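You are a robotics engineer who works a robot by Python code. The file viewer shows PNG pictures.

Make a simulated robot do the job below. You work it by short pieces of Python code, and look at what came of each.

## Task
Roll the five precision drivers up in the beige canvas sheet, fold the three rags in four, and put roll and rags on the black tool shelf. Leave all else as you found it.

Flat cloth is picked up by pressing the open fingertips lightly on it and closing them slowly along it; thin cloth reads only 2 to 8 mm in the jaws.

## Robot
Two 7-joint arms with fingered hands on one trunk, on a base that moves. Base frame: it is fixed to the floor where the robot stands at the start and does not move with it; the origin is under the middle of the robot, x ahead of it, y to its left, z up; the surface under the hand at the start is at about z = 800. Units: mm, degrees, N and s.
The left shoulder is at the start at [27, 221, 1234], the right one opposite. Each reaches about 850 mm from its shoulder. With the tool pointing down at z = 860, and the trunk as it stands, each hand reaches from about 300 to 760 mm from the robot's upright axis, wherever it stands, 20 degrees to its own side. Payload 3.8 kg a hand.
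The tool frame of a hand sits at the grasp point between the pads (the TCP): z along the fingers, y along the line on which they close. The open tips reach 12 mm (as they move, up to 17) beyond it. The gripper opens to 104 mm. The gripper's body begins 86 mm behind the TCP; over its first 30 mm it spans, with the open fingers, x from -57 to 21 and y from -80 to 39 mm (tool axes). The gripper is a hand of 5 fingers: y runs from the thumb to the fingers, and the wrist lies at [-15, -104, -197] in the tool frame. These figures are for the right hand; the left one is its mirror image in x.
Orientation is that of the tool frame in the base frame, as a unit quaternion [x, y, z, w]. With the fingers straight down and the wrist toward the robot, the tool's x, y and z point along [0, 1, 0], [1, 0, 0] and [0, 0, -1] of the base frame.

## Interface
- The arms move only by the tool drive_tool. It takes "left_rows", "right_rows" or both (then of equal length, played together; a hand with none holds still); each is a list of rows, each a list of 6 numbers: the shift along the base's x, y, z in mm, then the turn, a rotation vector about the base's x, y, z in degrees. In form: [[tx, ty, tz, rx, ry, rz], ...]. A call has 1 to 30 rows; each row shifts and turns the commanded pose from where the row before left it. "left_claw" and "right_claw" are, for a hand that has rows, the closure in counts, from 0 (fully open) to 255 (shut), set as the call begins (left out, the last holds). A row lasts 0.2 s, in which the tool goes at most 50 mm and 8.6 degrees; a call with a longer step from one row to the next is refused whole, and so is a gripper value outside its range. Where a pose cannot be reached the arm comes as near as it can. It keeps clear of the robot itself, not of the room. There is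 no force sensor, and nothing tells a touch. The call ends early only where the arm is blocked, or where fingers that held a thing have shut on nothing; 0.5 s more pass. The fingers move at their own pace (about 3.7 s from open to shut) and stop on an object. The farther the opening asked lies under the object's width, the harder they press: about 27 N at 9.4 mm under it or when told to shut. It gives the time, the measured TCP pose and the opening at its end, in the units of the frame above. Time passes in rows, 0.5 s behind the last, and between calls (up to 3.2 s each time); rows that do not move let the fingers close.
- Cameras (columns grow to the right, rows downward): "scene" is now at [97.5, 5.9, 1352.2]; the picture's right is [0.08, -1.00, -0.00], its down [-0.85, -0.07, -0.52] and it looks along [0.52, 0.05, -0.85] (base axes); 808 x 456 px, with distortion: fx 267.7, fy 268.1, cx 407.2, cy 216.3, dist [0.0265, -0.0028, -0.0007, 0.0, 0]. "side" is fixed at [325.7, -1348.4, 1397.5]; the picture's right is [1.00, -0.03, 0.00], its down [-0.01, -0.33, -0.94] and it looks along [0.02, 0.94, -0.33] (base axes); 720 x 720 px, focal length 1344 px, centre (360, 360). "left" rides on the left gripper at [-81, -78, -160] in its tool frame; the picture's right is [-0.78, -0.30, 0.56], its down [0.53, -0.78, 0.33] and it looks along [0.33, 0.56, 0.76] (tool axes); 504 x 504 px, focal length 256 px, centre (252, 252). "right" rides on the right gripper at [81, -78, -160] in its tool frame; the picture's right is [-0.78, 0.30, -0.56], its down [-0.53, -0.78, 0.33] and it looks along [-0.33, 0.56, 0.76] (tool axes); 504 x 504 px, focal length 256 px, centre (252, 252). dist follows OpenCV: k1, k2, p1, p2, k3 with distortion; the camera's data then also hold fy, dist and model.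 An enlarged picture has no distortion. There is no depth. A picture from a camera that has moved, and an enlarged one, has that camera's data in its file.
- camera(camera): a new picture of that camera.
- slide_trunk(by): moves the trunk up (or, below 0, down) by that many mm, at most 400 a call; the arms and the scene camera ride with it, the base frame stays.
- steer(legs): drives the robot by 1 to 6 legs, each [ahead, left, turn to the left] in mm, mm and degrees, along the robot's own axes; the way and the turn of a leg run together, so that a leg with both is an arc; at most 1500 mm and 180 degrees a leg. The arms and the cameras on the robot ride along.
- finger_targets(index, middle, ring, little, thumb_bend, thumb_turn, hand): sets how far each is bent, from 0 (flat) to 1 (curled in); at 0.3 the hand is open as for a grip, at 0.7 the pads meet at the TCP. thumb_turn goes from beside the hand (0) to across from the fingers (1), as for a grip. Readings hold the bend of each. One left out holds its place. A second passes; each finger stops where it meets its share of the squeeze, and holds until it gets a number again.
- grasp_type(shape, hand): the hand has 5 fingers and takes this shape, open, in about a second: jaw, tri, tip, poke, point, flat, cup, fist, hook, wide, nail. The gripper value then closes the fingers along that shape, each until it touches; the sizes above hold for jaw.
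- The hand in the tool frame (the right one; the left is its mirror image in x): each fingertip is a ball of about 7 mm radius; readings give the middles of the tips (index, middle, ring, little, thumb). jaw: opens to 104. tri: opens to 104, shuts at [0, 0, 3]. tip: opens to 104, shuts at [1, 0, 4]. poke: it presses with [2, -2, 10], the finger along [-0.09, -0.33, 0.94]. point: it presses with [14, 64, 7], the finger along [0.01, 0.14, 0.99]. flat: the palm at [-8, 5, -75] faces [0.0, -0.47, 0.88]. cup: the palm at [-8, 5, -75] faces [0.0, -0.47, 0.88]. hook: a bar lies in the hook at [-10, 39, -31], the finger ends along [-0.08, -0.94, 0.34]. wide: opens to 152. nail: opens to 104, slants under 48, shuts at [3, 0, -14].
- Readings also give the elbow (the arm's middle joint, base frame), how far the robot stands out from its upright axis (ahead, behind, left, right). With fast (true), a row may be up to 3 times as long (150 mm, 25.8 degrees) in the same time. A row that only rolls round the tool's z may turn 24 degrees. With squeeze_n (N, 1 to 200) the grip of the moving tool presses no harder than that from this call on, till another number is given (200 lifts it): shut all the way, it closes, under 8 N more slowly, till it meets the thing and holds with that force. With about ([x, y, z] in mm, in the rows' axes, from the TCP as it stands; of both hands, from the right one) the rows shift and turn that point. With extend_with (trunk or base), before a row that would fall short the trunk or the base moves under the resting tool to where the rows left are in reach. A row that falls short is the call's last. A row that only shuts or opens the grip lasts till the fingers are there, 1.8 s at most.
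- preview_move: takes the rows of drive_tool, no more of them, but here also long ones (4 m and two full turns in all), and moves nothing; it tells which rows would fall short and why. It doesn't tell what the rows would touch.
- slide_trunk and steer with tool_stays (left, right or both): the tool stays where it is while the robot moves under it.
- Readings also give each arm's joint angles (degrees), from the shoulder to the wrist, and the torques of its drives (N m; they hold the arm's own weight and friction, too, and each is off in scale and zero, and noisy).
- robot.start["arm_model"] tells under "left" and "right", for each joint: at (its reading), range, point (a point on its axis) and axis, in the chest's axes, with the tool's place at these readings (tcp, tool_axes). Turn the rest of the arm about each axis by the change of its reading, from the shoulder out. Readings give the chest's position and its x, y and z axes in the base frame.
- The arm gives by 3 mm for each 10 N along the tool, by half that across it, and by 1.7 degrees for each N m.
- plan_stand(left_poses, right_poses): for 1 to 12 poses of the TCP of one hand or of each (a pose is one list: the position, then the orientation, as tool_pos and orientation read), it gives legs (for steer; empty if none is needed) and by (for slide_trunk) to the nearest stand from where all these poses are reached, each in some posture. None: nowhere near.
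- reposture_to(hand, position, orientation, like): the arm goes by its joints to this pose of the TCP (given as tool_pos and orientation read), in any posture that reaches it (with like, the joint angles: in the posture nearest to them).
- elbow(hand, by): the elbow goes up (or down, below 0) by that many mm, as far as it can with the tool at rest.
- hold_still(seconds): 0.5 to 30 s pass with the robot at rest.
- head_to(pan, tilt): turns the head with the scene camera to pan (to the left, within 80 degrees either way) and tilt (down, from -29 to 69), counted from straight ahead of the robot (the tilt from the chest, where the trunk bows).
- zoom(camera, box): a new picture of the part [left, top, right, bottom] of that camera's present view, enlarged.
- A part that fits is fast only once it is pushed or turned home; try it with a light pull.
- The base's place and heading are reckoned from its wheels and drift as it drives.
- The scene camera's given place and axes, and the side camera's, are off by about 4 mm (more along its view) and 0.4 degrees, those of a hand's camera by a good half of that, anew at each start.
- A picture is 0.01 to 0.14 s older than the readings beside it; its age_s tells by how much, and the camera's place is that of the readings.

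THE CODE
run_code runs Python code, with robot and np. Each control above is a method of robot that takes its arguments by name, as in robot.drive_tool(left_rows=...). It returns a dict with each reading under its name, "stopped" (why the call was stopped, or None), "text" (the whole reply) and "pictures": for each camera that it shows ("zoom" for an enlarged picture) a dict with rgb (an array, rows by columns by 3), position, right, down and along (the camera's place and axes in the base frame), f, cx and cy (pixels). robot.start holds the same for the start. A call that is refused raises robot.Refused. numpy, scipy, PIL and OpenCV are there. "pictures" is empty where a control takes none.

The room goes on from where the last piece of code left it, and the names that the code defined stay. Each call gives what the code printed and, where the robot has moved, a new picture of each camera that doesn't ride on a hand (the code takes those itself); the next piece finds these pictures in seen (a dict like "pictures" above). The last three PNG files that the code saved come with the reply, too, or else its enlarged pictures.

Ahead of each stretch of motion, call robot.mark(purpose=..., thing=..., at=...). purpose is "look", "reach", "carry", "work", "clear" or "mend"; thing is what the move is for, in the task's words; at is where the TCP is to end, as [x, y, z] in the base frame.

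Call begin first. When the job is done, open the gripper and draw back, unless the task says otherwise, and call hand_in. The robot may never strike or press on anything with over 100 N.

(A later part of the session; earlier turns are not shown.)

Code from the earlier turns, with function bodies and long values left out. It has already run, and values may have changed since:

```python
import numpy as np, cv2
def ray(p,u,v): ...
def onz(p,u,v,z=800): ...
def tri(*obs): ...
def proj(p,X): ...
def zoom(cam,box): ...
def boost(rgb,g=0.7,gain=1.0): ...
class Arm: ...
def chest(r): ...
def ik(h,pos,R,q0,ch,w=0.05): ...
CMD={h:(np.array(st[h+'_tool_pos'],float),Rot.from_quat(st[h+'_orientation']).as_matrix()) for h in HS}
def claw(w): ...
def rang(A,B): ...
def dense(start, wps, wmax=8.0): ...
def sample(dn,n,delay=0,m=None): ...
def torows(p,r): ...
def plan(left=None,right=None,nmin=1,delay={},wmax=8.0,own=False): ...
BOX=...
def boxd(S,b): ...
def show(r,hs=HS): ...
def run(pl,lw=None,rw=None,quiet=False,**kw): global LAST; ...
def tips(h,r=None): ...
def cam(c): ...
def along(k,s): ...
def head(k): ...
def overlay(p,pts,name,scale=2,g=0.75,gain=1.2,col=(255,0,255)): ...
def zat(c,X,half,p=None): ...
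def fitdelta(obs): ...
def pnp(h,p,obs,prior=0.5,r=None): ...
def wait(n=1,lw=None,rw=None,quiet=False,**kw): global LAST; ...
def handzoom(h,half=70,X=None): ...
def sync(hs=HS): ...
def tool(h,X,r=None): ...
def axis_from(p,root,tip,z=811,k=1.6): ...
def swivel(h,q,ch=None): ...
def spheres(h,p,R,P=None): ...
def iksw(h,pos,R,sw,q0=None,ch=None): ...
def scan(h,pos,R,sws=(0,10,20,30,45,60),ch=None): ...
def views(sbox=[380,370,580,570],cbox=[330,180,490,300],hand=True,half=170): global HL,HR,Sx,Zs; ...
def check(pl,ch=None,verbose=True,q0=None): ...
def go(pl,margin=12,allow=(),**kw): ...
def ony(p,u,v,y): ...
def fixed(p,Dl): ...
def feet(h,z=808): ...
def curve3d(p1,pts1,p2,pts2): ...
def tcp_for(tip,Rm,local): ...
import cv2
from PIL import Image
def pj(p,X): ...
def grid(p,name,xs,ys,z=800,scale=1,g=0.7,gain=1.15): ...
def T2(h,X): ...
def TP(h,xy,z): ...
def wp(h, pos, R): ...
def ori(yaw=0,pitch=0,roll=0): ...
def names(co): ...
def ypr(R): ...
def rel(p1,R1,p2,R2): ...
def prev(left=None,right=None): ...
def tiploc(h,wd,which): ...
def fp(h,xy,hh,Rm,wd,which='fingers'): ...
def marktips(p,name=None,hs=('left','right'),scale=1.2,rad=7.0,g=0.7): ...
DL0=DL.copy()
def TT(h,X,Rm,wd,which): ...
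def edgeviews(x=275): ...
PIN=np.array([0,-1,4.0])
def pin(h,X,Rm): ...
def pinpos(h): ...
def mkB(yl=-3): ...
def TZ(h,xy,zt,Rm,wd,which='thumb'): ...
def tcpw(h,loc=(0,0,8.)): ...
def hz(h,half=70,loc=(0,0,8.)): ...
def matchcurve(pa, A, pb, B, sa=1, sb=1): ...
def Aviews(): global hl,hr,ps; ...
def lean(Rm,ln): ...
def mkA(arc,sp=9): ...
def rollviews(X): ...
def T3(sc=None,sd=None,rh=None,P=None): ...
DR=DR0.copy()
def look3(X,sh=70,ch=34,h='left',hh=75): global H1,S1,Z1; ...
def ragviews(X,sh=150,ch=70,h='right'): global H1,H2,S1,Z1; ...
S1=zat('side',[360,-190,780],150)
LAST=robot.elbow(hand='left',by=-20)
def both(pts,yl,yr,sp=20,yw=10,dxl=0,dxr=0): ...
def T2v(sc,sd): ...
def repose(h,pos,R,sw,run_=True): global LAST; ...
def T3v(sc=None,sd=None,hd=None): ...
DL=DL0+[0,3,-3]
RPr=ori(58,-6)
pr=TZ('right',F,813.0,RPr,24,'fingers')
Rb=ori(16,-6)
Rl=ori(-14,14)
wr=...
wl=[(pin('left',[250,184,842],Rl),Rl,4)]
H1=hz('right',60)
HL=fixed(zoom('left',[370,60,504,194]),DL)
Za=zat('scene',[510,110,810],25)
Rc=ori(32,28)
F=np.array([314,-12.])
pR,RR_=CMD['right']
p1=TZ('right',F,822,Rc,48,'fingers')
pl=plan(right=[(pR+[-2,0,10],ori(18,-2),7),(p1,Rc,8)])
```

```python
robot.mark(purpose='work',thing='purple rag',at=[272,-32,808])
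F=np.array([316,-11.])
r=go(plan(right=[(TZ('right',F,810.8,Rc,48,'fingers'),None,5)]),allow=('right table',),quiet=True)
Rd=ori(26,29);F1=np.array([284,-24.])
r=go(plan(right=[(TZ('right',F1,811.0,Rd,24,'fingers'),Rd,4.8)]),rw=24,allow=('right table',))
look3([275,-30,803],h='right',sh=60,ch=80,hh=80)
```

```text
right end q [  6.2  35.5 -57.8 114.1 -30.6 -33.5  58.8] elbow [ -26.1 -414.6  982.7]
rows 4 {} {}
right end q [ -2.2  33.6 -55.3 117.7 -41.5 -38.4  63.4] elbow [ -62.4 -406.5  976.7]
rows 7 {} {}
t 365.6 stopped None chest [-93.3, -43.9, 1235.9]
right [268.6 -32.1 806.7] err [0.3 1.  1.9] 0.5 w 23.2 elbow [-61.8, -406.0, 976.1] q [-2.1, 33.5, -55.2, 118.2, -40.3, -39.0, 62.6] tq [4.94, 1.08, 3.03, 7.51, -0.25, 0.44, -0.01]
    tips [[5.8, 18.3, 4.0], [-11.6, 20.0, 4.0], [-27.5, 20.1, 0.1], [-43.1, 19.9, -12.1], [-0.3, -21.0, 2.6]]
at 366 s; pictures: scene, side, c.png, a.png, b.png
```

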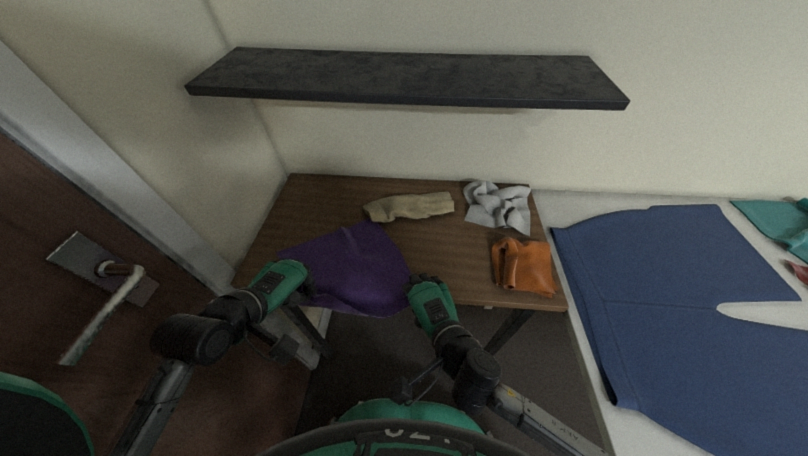

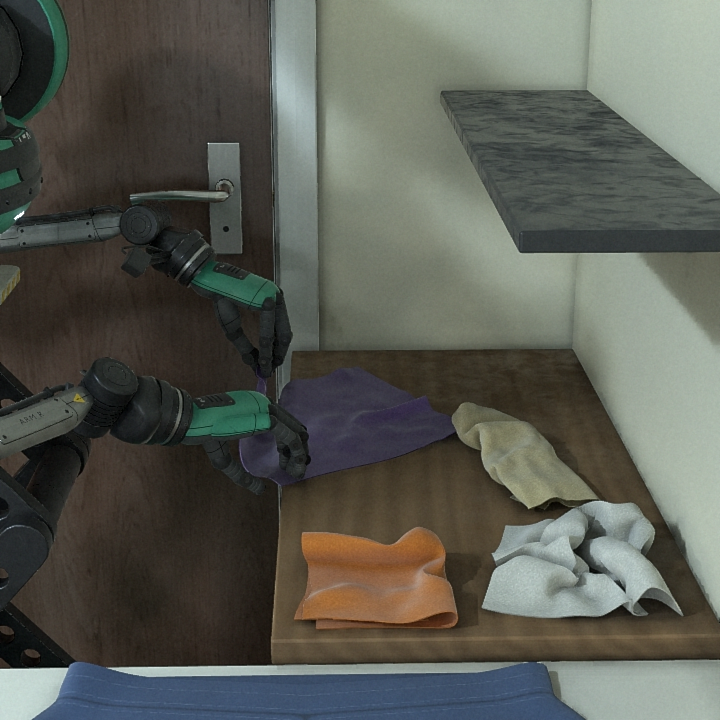

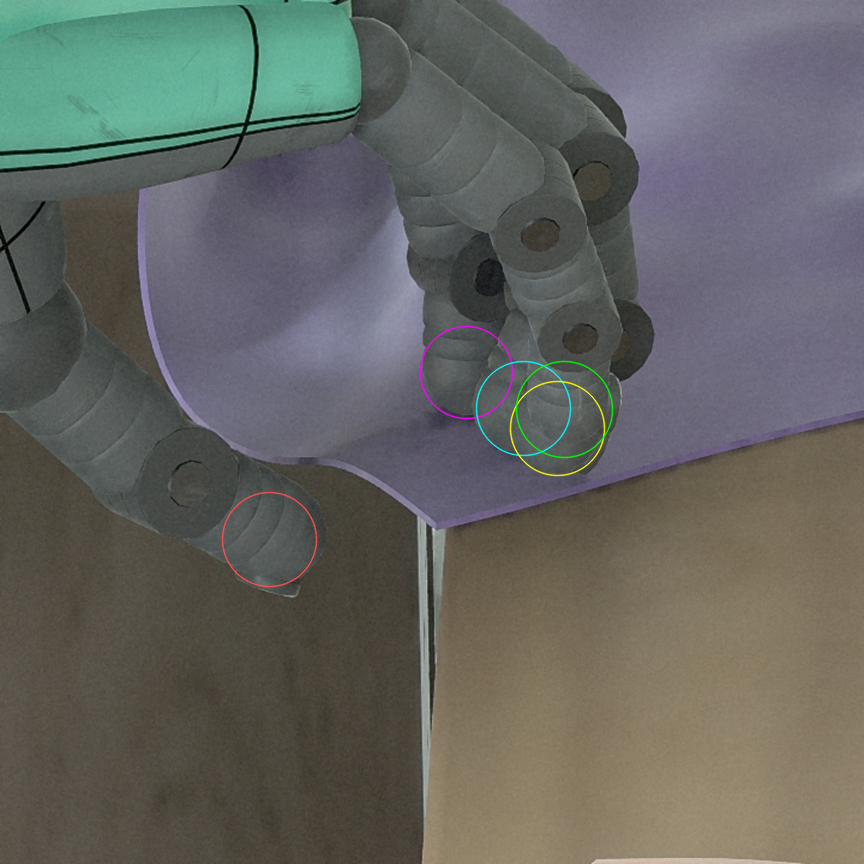

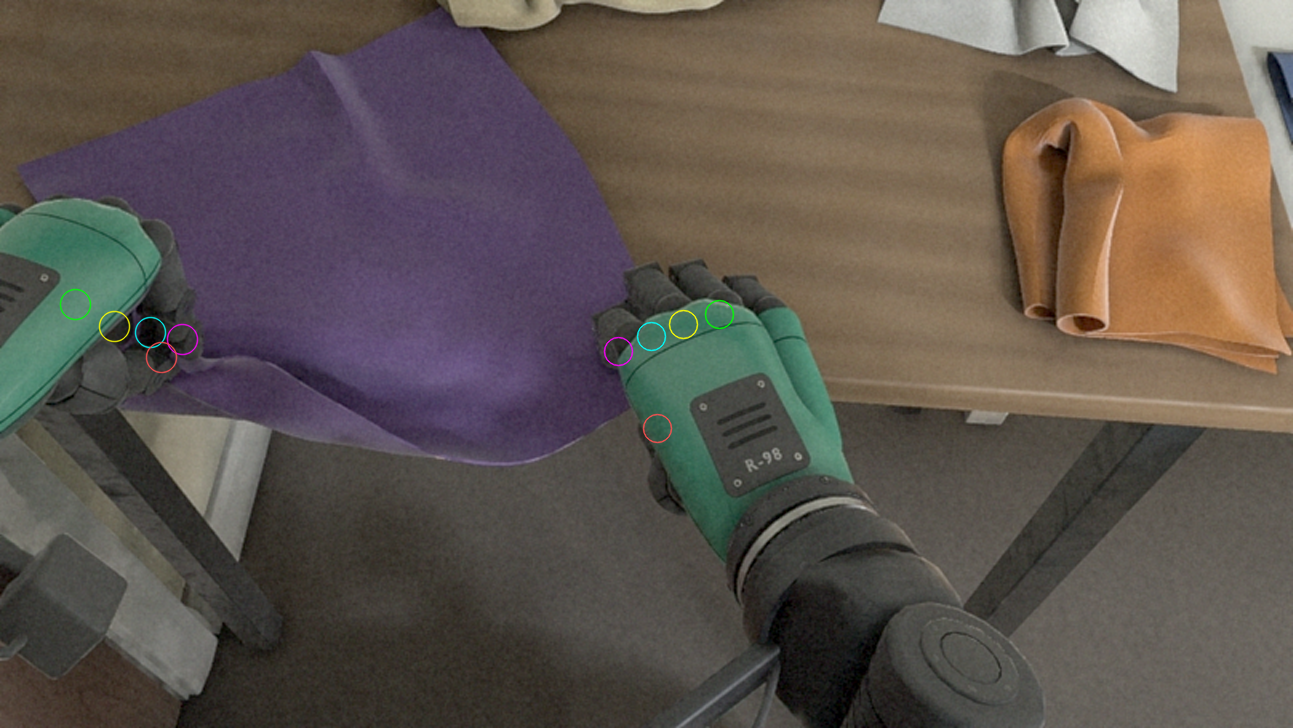

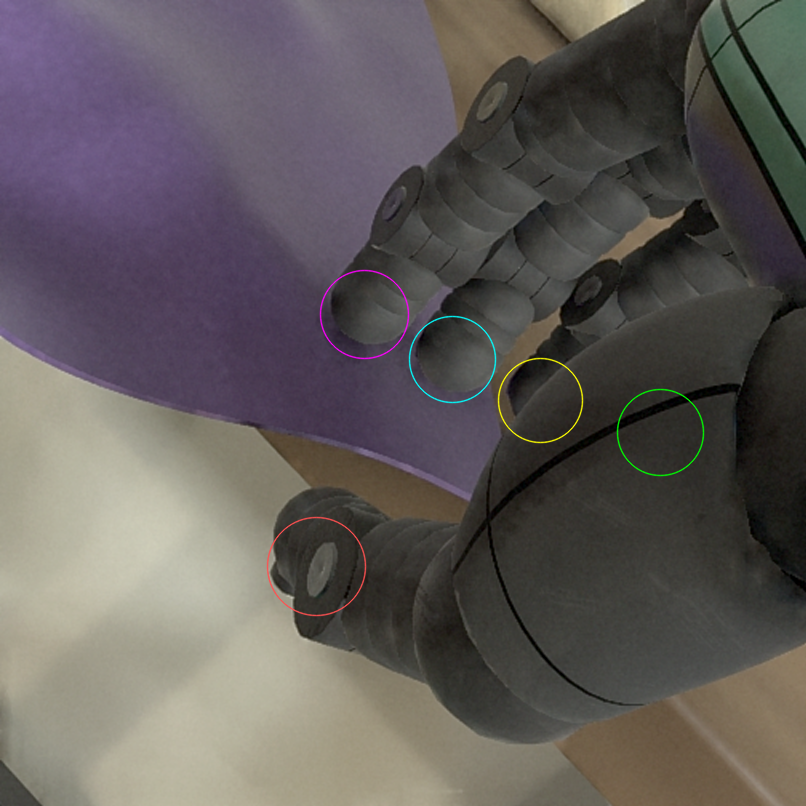

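```python
pc=TZ('right',F1+[-3,-1],813.2,Rd,0,'fingers')
r=go(plan(right=[(pc,None,2.6)]),rw=0,squeeze_n=15,allow=('right table',))
Re=ori(22,20)
r=go(plan(right=[(pin('right',[262,-40,838],Re),Re,8)]),allow=('right table',))
def pinviews():
    ims=[]
    for h in ('left','right'):
        ims.append(np.hstack([marktips(zat('side',pinpos(h),45),hs=(),scale=0.84),marktips(hz(h,55),hs=(),scale=1.2)[:605,:605]][:2]) if False else np.hstack([cv2.resize(marktips(zat('side',pinpos(h),45),hs=(),scale=1),(560,560)),cv2.resize(marktips(hz(h,55),hs=(),scale=1),(560,560))]))
    Image.fromarray(np.vstack(ims)).save('b.png')
pinviews()
Z1=zat('scene',[370,100,810],75);marktips(Z1,'a.png',hs=(),scale=1.8,g=0.6)
```

```text
right end q [ -0.8  33.1 -55.4 118.3 -39.1 -39.5  61.5] elbow [ -56.4 -404.2  975.3]
rows 6 {} {}
t 367.3 stopped None chest [-93.2, -44.0, 1235.8]
right [275.3 -29.2 814.8] err [0.5 0.3 2. ] 0.2 w 0.0 elbow [-55.1, -404.0, 974.9] q [-0.6, 33.1, -55.4, 118.7, -38.2, -40.0, 60.9] tq [4.18, 0.62, 3.59, 6.63, -0.36, 0.59, 0.06]
    tips [[6.1, 4.5, 3.9], [-10.9, 4.2, 3.4], [-28.1, 0.1, 0.4], [-43.3, 2.3, -12.2], [-1.0, -8.6, 3.5]]
right end q [  2.8  34.  -55.7 128.2 -23.2 -56.9  51. ] elbow [ -40.2 -408.2  977.7]
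rows 6 {} {}
t 369.3 stopped None chest [-93.3, -44.0, 1236.1]
right [264.4 -42.  849.3] err [0.3 1.2 1.7] 0.4 w 0.0 elbow [-37.9, -408.0, 977.9] q [3.3, 34.0, -55.9, 128.3, -22.7, -57.4, 51.2] tq [5.58, 0.72, 4.08, 7.93, -0.39, 0.69, 0.0]
    tips [[4.9, 5.6, 5.0], [-12.3, 4.0, 5.3], [-28.1, 0.1, 0.4], [-43.3, 2.3, -12.2], [-1.3, -5.2, 2.8]]
at 370 s; pictures: scene, side, b.png, a.png
```

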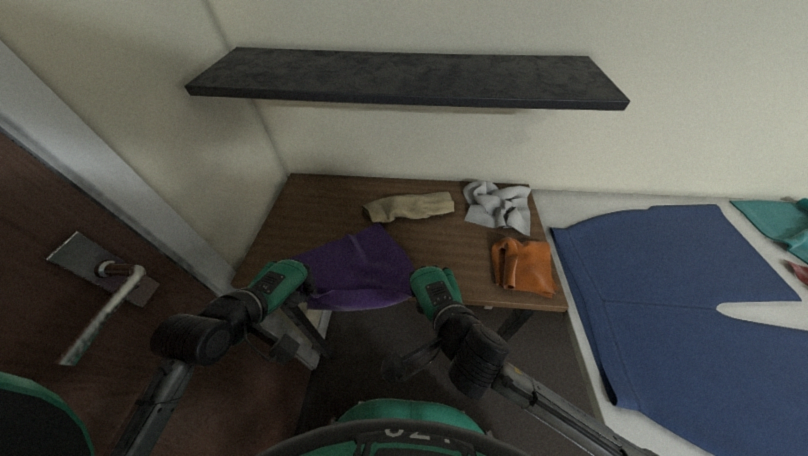

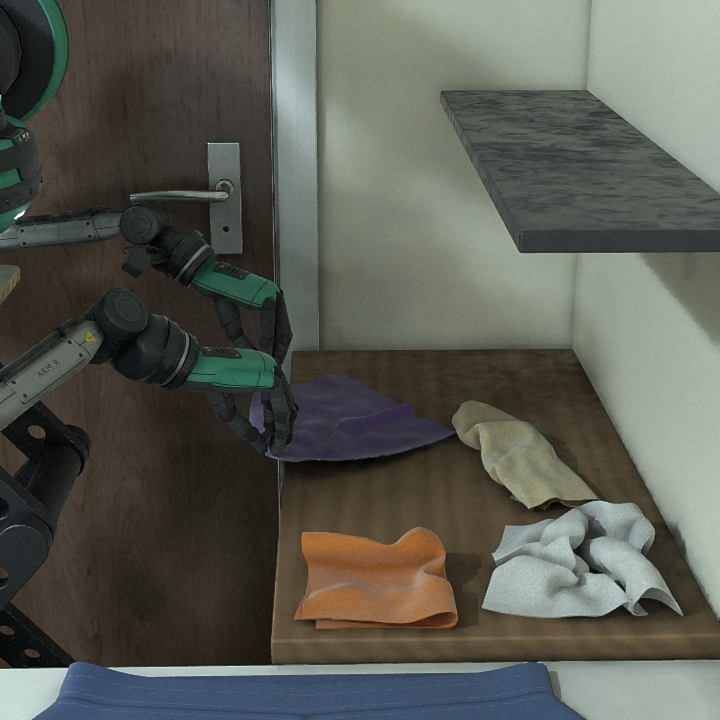

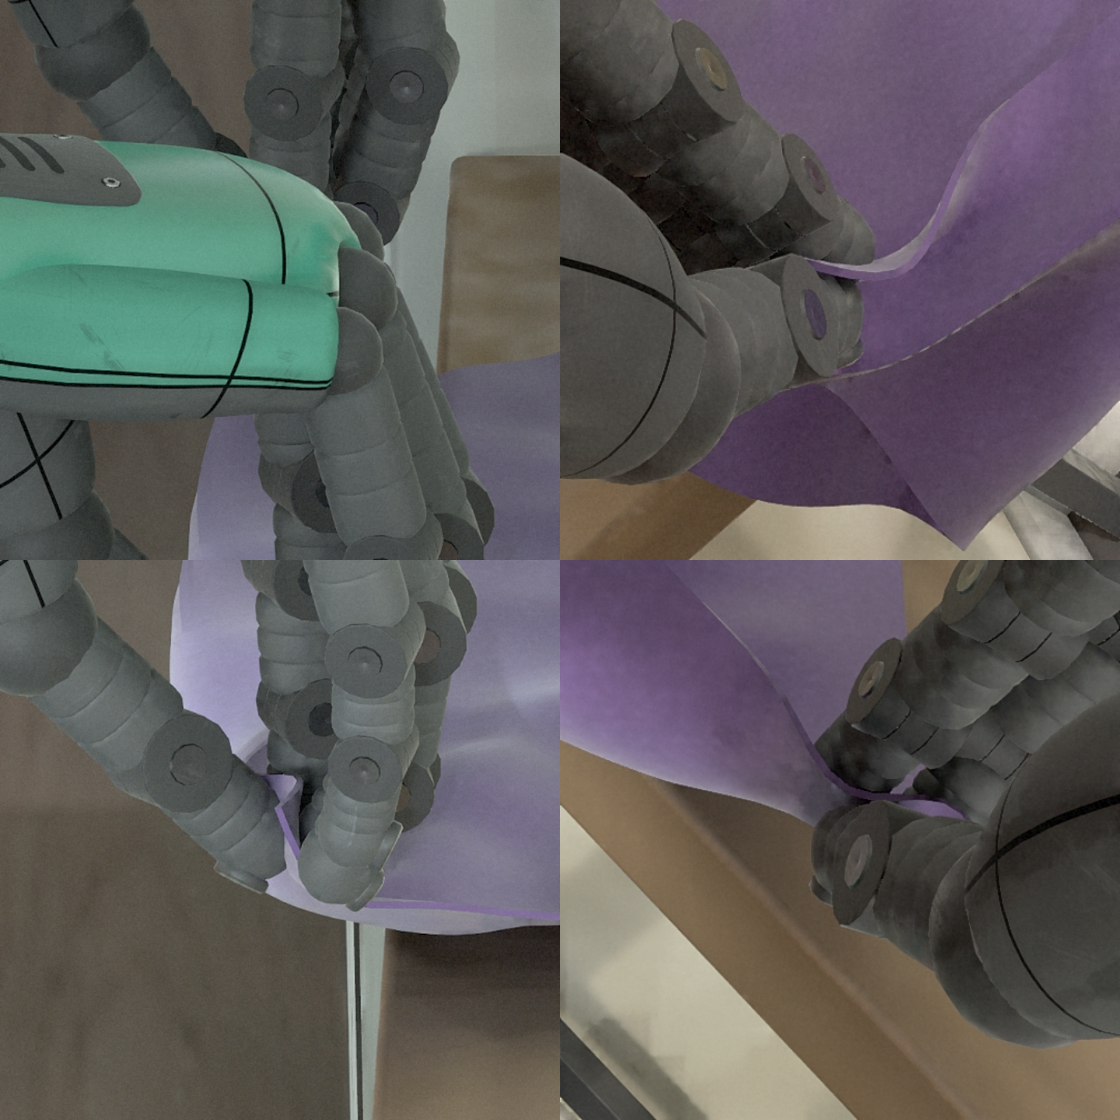

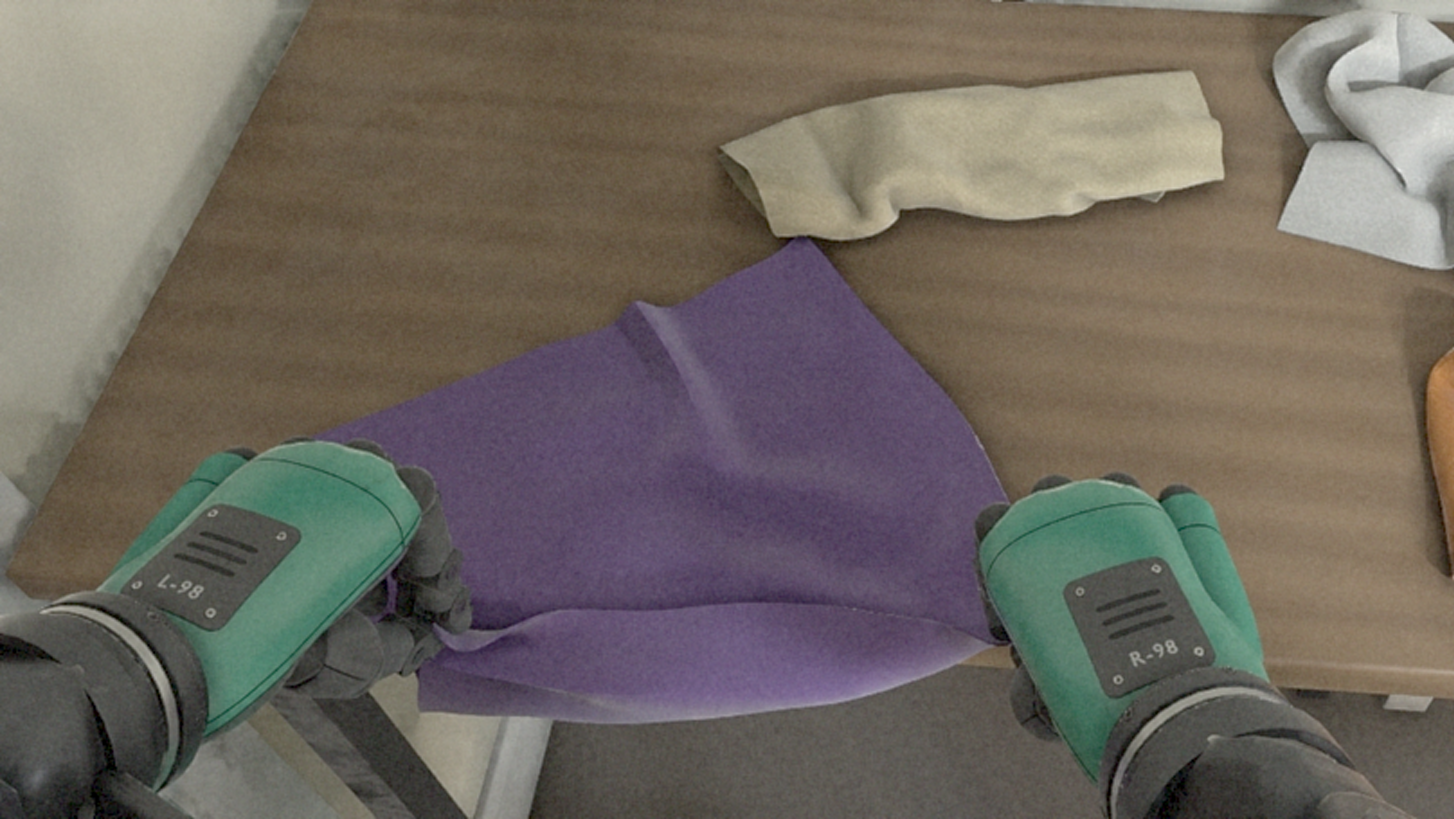

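```python
S1=zat('side',[370,150,810],130);marktips(S1,'c.png',hs=(),g=0.55)
HL=fixed(cam('left'),DL);HR=fixed(cam('right'),DR)
Image.fromarray(np.hstack([marktips(HL,hs=(),scale=1.6,g=0.6),marktips(HR,hs=(),scale=1.6,g=0.6)])).save('b.png')
print('P3',onz(Z1,803/1.8,236/1.8,800),'far edge',onz(Z1,318/1.8,434/1.8,800),onz(Z1,480/1.8,372/1.8,800),'right edge',onz(Z1,930/1.8,380/1.8,800))
print('P4',onz(seen['side'],336,374,800))
```

```text
P3 [479.8  81.4 800. ] far edge [350.4 280.4 800. ] [388.4 217.8 800. ] right edge [399.6  10.6 800. ]
P4 [337.6 284.9 800. ]
at 370 s; pictures: c.png, b.png
```

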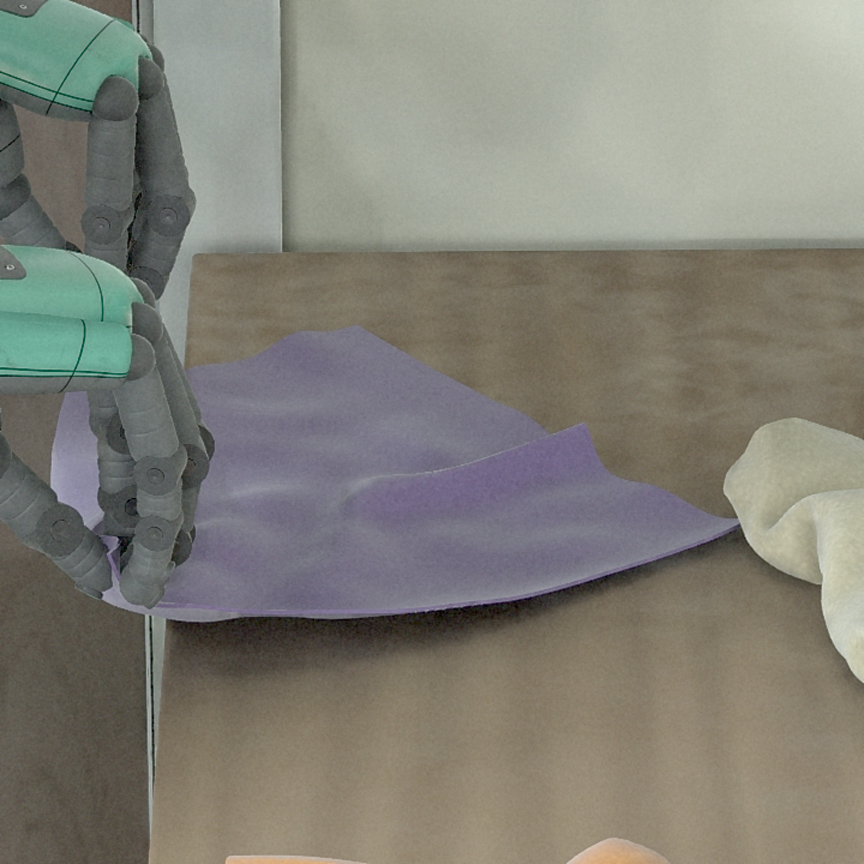

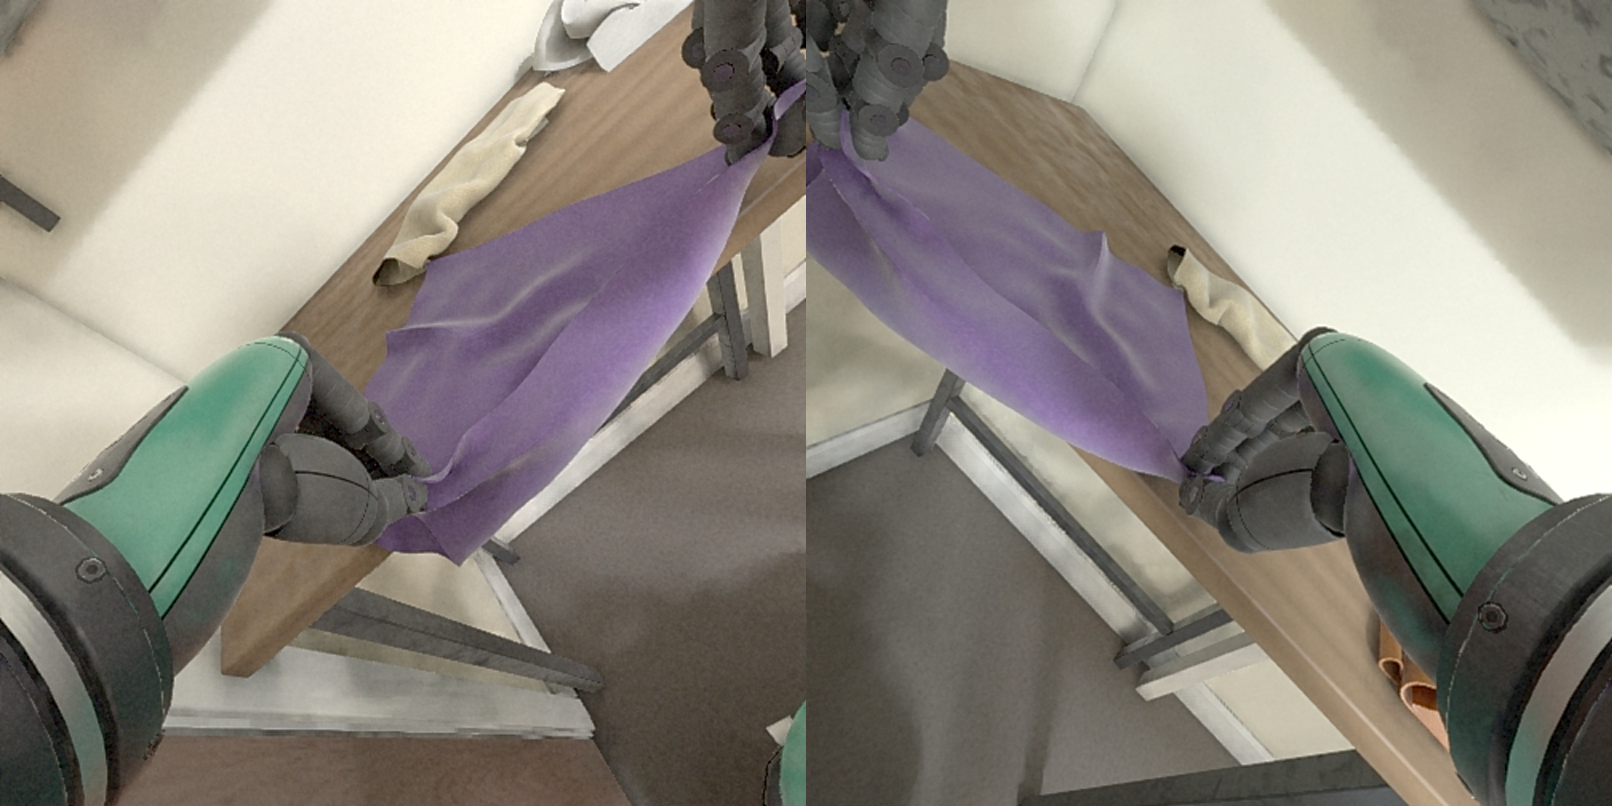

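```python
def bothy(pts,sp=22,yw=12,span=226):
    Lw=[];Rw=[]
    for x,ym,z,pt in pts:
        a=ori(-yw,pt);b=ori(yw,pt)
        Lw.append((pin('left',[x,ym+span/2,z],a),a,sp));Rw.append((pin('right',[x,ym-span/2,z],b),b,sp))
    return plan(left=Lw,right=Rw)
DL=DL0+[0,1,-1]
pl=bothy([(305,20,935,16),(380,-30,1015,24),(436,-52,1060,28)],yw=13)
res=check(pl)
print(robot.preview_move(**{h+'_rows':torows(*pl[h]) for h in pl})['text'])
```

```text
left end q [ 16.1  -1.9 -12.5 128.8   0.7 -76.5   0.5] elbow [ 39.  161.  955.8]
right end q [ 28.5  38.5 -27.1 129.5  17.4 -69.3  35.2] elbow [  70.  -436.8 1030.6]
rows 16 {'left limit': (4, 10), 'left ikerr': (np.float64(4.5), np.float64(0.7), 7), 'hands': (54, (14, 14), 6), 'left shelf': (9, 5, 16), 'right shelf': (8, 5, 16)} {'q2': (np.float64(-1.9), 16)}
every row is in reach
left fingertips at the last pose, as now bent (base frame): [[440.0, 46.0, 1067.0], [443.0, 62.0, 1066.0], [444.0, 78.0, 1068.0], [442.0, 94.0, 1081.0], [434.0, 54.0, 1063.0]]
right fingertips at the last pose, as now bent (base frame): [[444.0, -161.0, 1069.0], [446.0, -178.0, 1069.0], [444.0, -195.0, 1071.0], [444.0, -210.0, 1083.0], [434.0, -169.0, 1066.0]]
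at 370 s; pictures: scene, side
```

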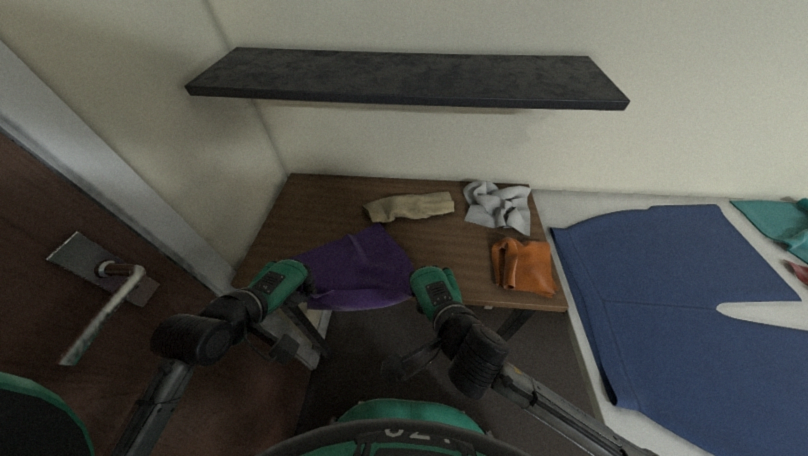

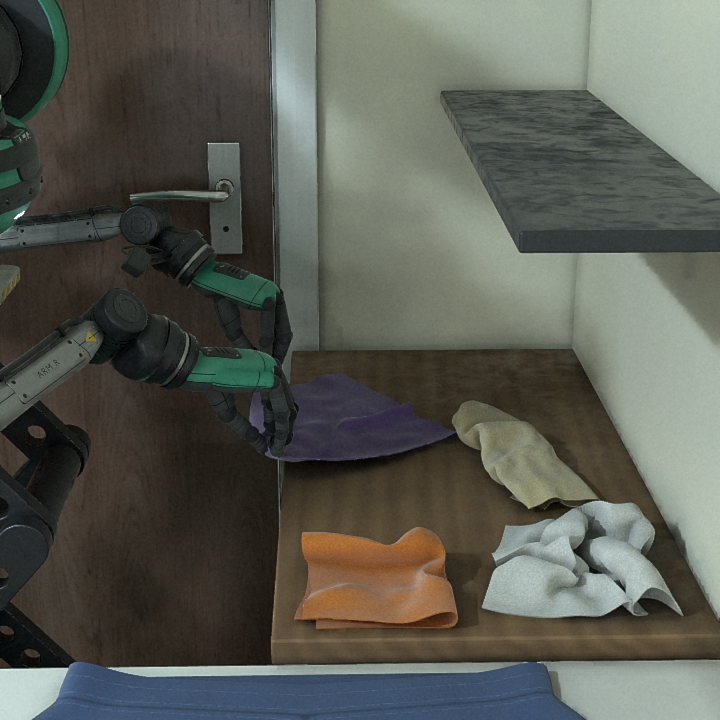

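```python
robot.mark(purpose='work',thing='purple rag',at=[422,-166,1066])
pl=bothy([(316,20,922,8),(380,-30,1002,15),(420,-52,1056,24)],yw=13)
r=go(pl)
ragviews([400,-50,920],sh=190,ch=110)
```

```text
left end q [ 17.5   1.7 -14.4 130.3   1.9 -82.5   4.5] elbow [ 45.7 178.2 957.6]
right end q [ 27.8  36.5 -25.4 131.1  19.5 -75.3  32.9] elbow [  70.4 -428.9 1024.5]
rows 15 {'hands': (45, (14, 14), 6), 'left shelf': (20, 5, 15), 'right shelf': (19, 5, 15)} {'q2': (np.float64(1.7), 15)}
t 373.0 stopped None chest [-93.1, -43.9, 1236.6]
left [ 421.2   50.7 1064.4] err [ 0.4 -0.5 -0.7] 0.3 w 0.0 elbow [60.0, 230.0, 969.1] q [20.9, 12.3, -18.9, 130.1, 6.2, -82.0, 14.8] tq [9.3, -0.04, 2.15, 5.52, -0.26, 1.08, 0.0]
    tips [[-4.8, 2.1, 4.2], [10.8, 1.4, 4.4], [28.7, -0.4, 1.7], [42.4, 2.1, -13.1], [1.5, -6.3, 2.8]]
right [ 422.6 -167.5 1067.4] err [0.8 0.7 1.8] 0.3 w 0.0 elbow [73.2, -426.0, 1024.0] q [28.2, 35.9, -25.3, 130.9, 19.5, -76.0, 32.4] tq [11.9, 2.23, 6.24, 4.18, -0.51, 0.9, 0.09]
    tips [[5.1, 4.5, 4.1], [-12.3, 4.0, 5.3], [-28.1, 0.1, 0.4], [-43.3, 2.3, -12.2], [-1.3, -5.2, 2.8]]
at 374 s; pictures: scene, side, c.png, a.png, b.png
```

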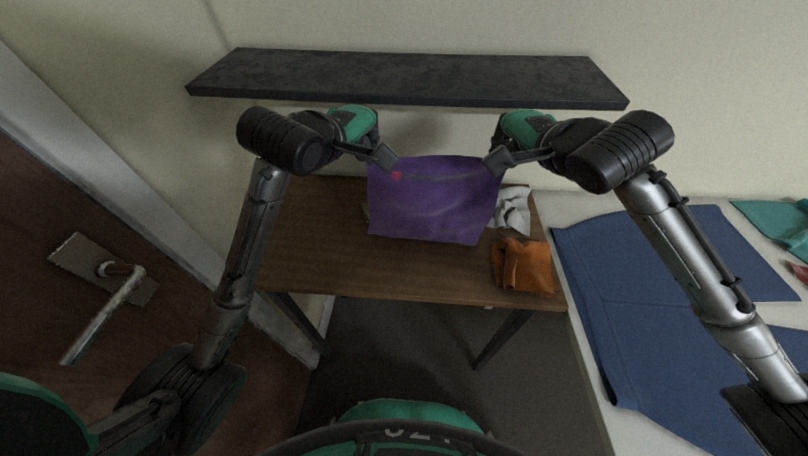

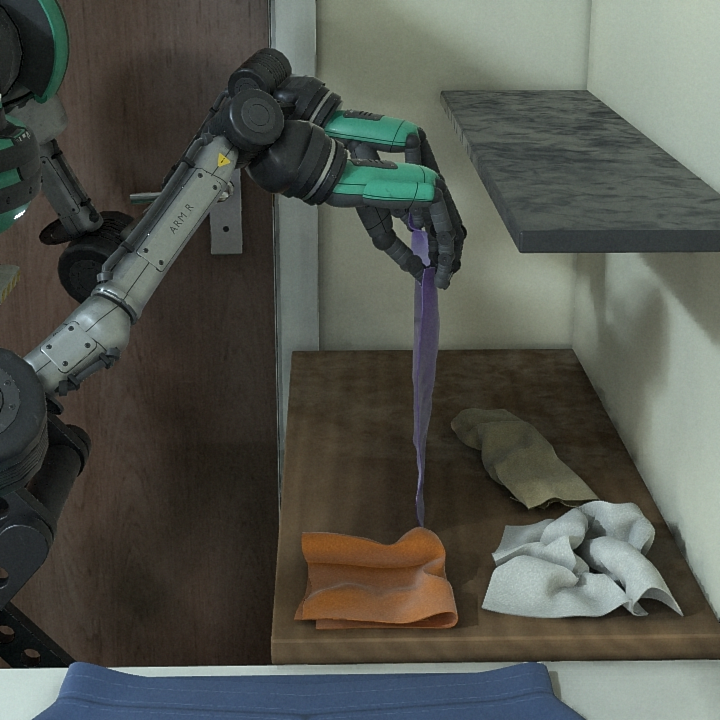

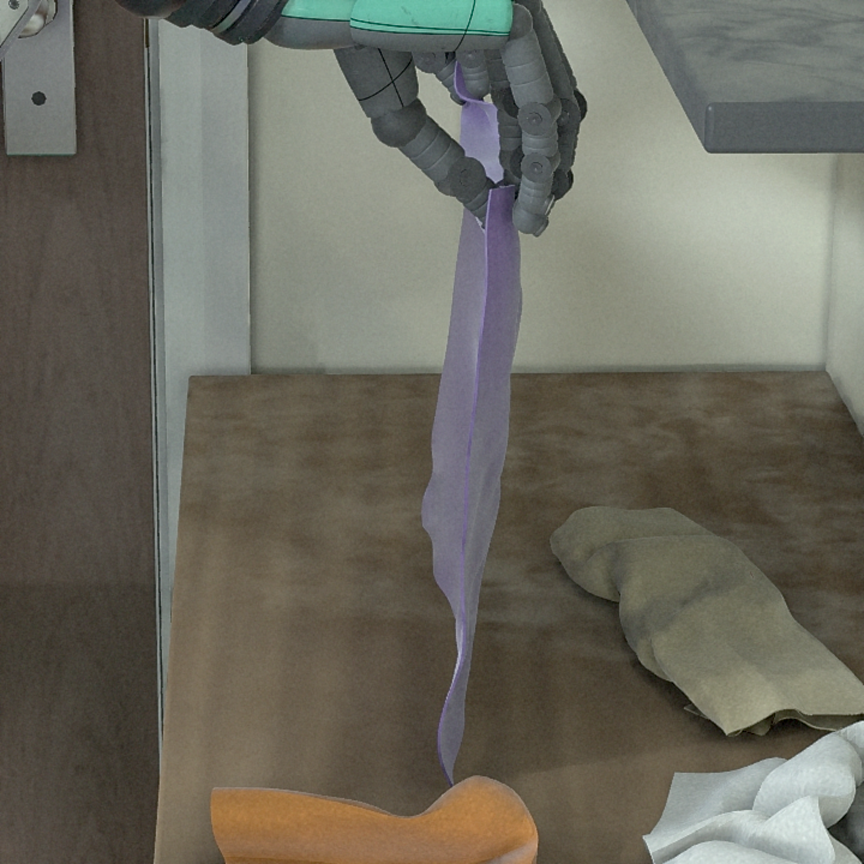

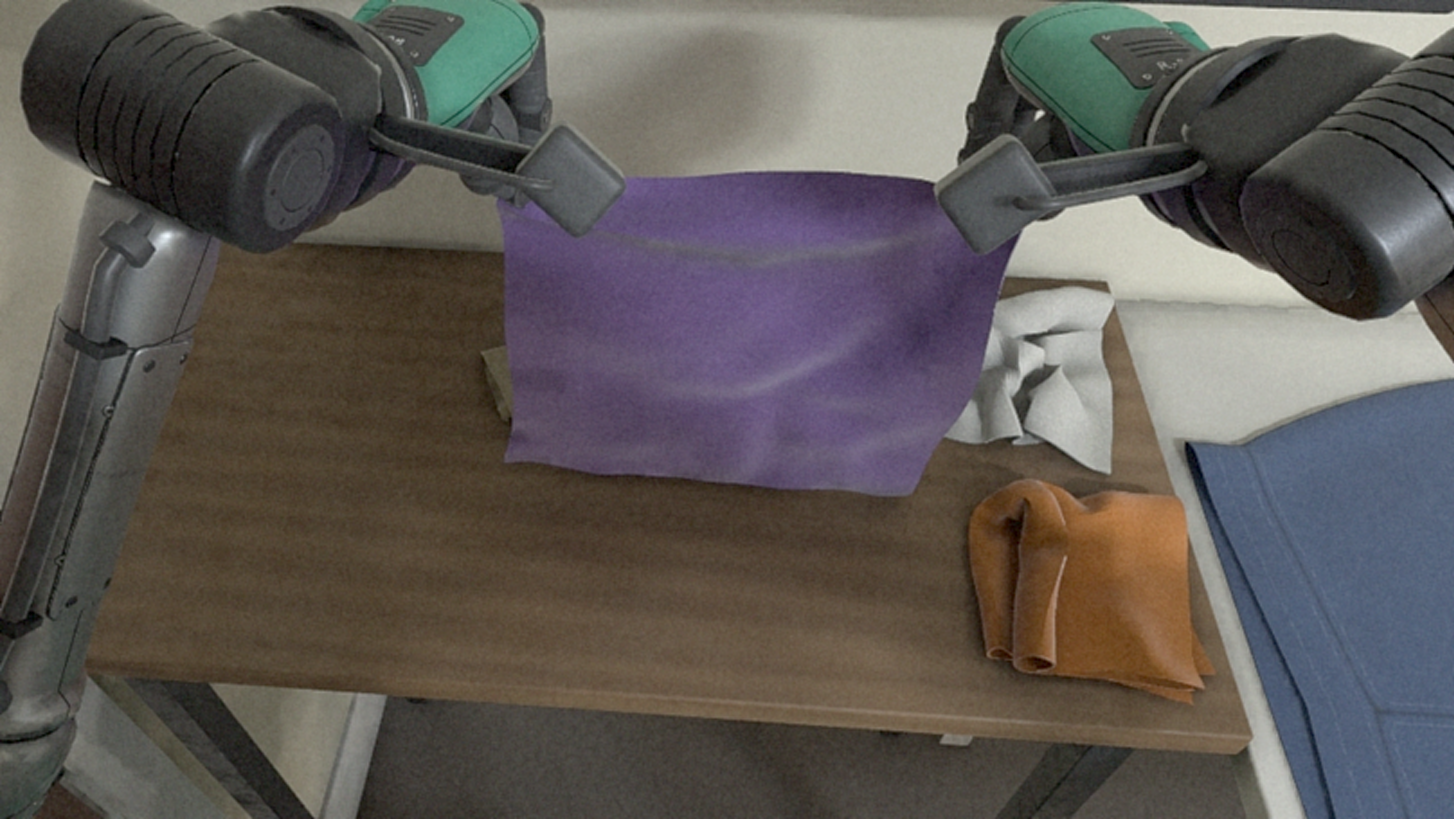

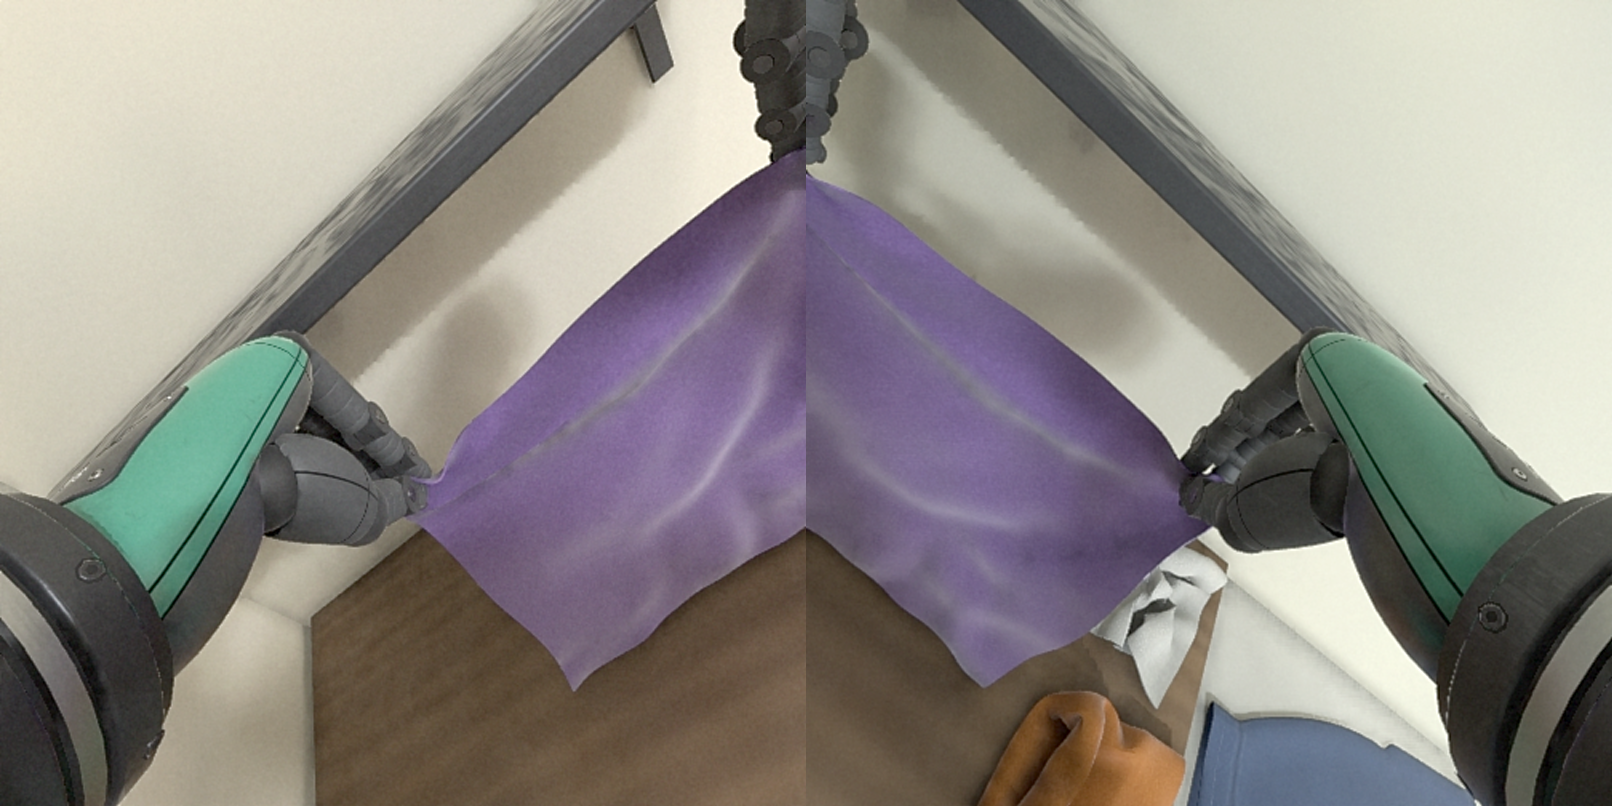

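```python
import inspect
import time
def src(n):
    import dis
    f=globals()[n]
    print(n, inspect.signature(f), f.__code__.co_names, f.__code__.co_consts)
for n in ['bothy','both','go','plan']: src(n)
print(PIN, DL, DR, BOX)
print(pinpos('left'),pinpos('right'))
s=cam('scene');sd=cam('side')
marktips(zoom('scene',[180,40,640,300]),'a.png',hs=(),scale=1.6)
marktips(sd,'c.png',hs=(),scale=1.3)
```

```text
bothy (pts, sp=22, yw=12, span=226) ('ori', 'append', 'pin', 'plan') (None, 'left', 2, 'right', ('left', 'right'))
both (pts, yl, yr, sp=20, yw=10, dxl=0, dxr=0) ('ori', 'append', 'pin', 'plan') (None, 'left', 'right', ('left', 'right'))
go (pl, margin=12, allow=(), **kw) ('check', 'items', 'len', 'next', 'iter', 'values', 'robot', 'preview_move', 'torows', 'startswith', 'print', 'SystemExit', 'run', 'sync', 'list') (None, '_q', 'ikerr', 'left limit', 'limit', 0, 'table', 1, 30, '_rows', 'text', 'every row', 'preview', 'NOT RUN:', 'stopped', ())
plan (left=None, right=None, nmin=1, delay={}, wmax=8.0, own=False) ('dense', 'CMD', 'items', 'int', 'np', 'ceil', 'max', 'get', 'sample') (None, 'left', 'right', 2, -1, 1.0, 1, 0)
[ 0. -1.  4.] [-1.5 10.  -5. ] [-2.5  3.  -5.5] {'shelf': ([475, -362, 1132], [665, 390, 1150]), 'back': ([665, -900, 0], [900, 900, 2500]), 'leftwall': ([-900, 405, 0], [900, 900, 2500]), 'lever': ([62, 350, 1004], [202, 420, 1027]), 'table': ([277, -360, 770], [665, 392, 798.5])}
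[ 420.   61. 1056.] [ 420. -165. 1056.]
at 376 s; pictures: a.png, c.png
```

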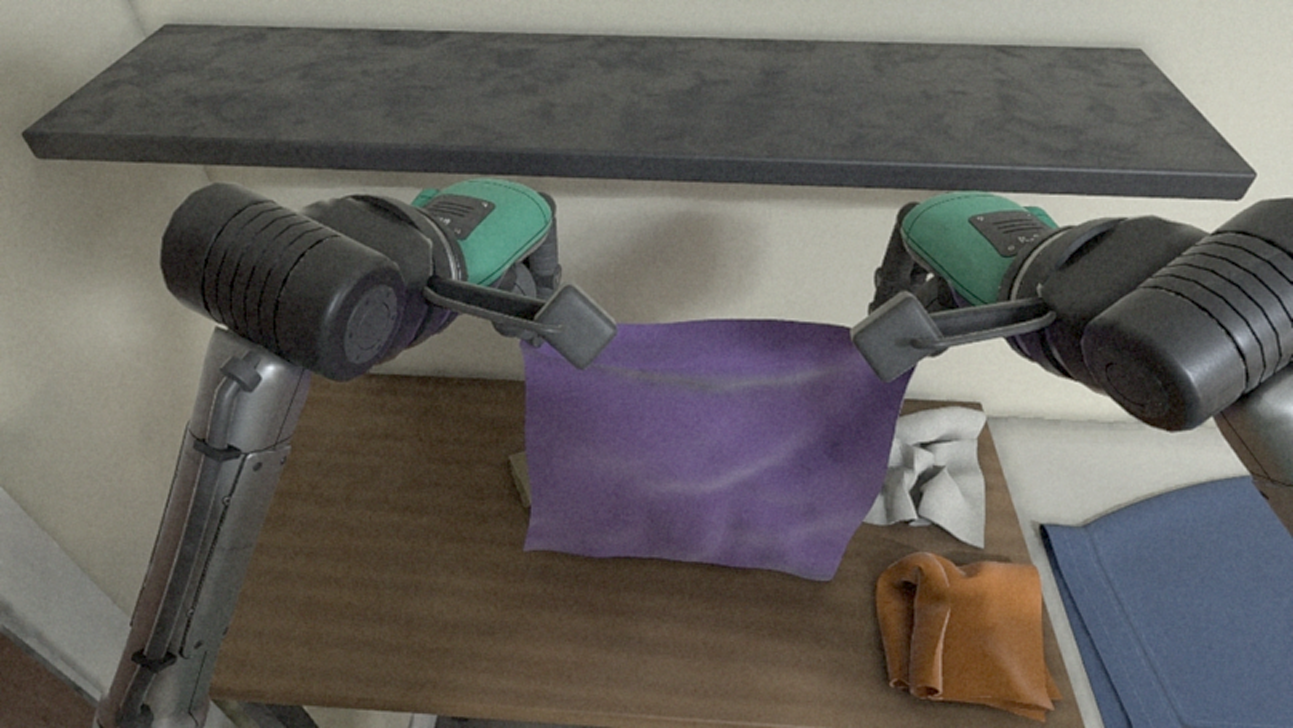

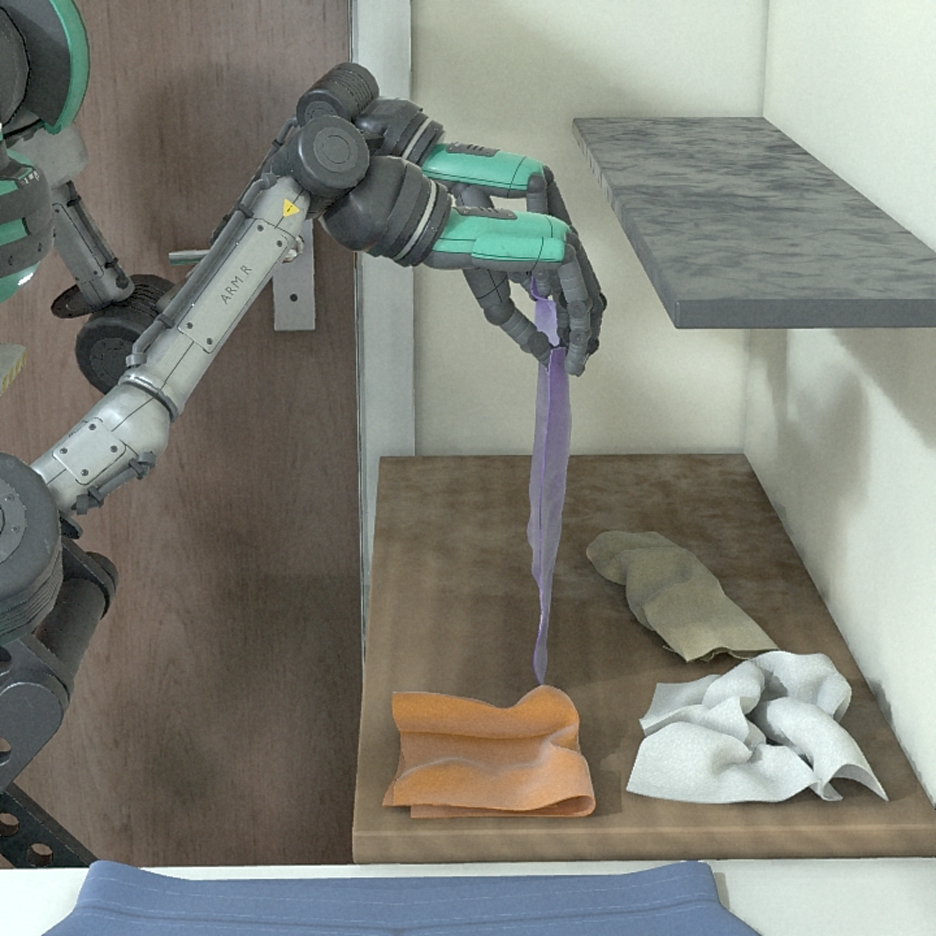

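```python
robot.mark(purpose='work',thing='purple rag: lay it flat for the first fold',at=[290,-52,915])
pl=bothy([(440,-52,1056,23),(438,-52,1044,22),(420,-52,1020,19),(385,-52,985,14),(335,-52,945,6),(292,-52,915,-4)],sp=18,yw=14,span=226)
go(pl)
print(pinpos('left'),pinpos('right'),LAST['left_elbow'])
ragviews([370,-52,840],sh=160,ch=70)
```

```text
left end q [  4.8  15.3 -24.  134.1   6.6 -96.4  17.4] elbow [-19.  242.4 950.3]
right end q [ 14.5  39.9 -31.4 135.4  24.  -88.6  35.9] elbow [  15.7 -440.6 1009.7]
rows 14 {'left shelf': (-2, 5, 2), 'right shelf': (-3, 5, 2), 'hands': (31, (14, 14), 14)} {'q2': (np.float64(12.0), 2)}
NOT RUN: ['left shelf', 'right shelf']
Traceback (most recent call last):
  File "code181", line 3, in <module>
    go(pl)
    ~~^^^^
  File "code47", line 31, in go
    if bad: print('NOT RUN:',bad);raise SystemExit
                                  ^^^^^^^^^^^^^^^^
SystemExit
at 376 s; pictures: none, as the robot has not moved
```

```python
for p0 in (30,36,40):
    pl=bothy([(438,-52,1053,p0),(438,-52,1043,p0),(420,-52,1018,p0-6),(385,-52,985,18),(335,-52,945,7),(292,-52,915,-4)],sp=18,yw=14,span=226)
    r=check(pl)
```

```text
left end q [  4.7  15.  -23.9 134.1   6.4 -96.4  17.1] elbow [-19.7 241.  949.9]
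right end q [ 14.2  39.5 -31.1 135.4  23.8 -88.7  35.6] elbow [  14.9 -439.3 1008.5]
rows 14 {'left shelf': (9, 5, 2), 'right shelf': (8, 5, 2), 'hands': (31, (14, 14), 14)} {'q2': (np.float64(12.4), 0)}
left end q [  4.6  14.8 -23.8 134.1   6.2 -96.4  16.9] elbow [-20.1 240.1 949.6]
right end q [ 13.9  39.2 -30.8 135.4  23.6 -88.9  35.2] elbow [  14.1 -437.9 1007.1]
rows 14 {'left shelf': (16, 5, 1), 'right shelf': (15, 5, 1), 'hands': (31, (14, 14), 14)} {'q2': (np.float64(12.4), 0)}
left end q [  4.5  14.6 -23.7 134.1   6.1 -96.4  16.7] elbow [-20.5 239.2 949.4]
right end q [ 13.6  38.8 -30.5 135.4  23.4 -89.   34.9] elbow [  13.3 -436.6 1005.9]
rows 15 {'left shelf': (17, 2, 2), 'right shelf': (16, 2, 2), 'hands': (31, (14, 14), 15)} {'q2': (np.float64(12.4), 0)}
at 376 s; pictures: none, as the robot has not moved
```

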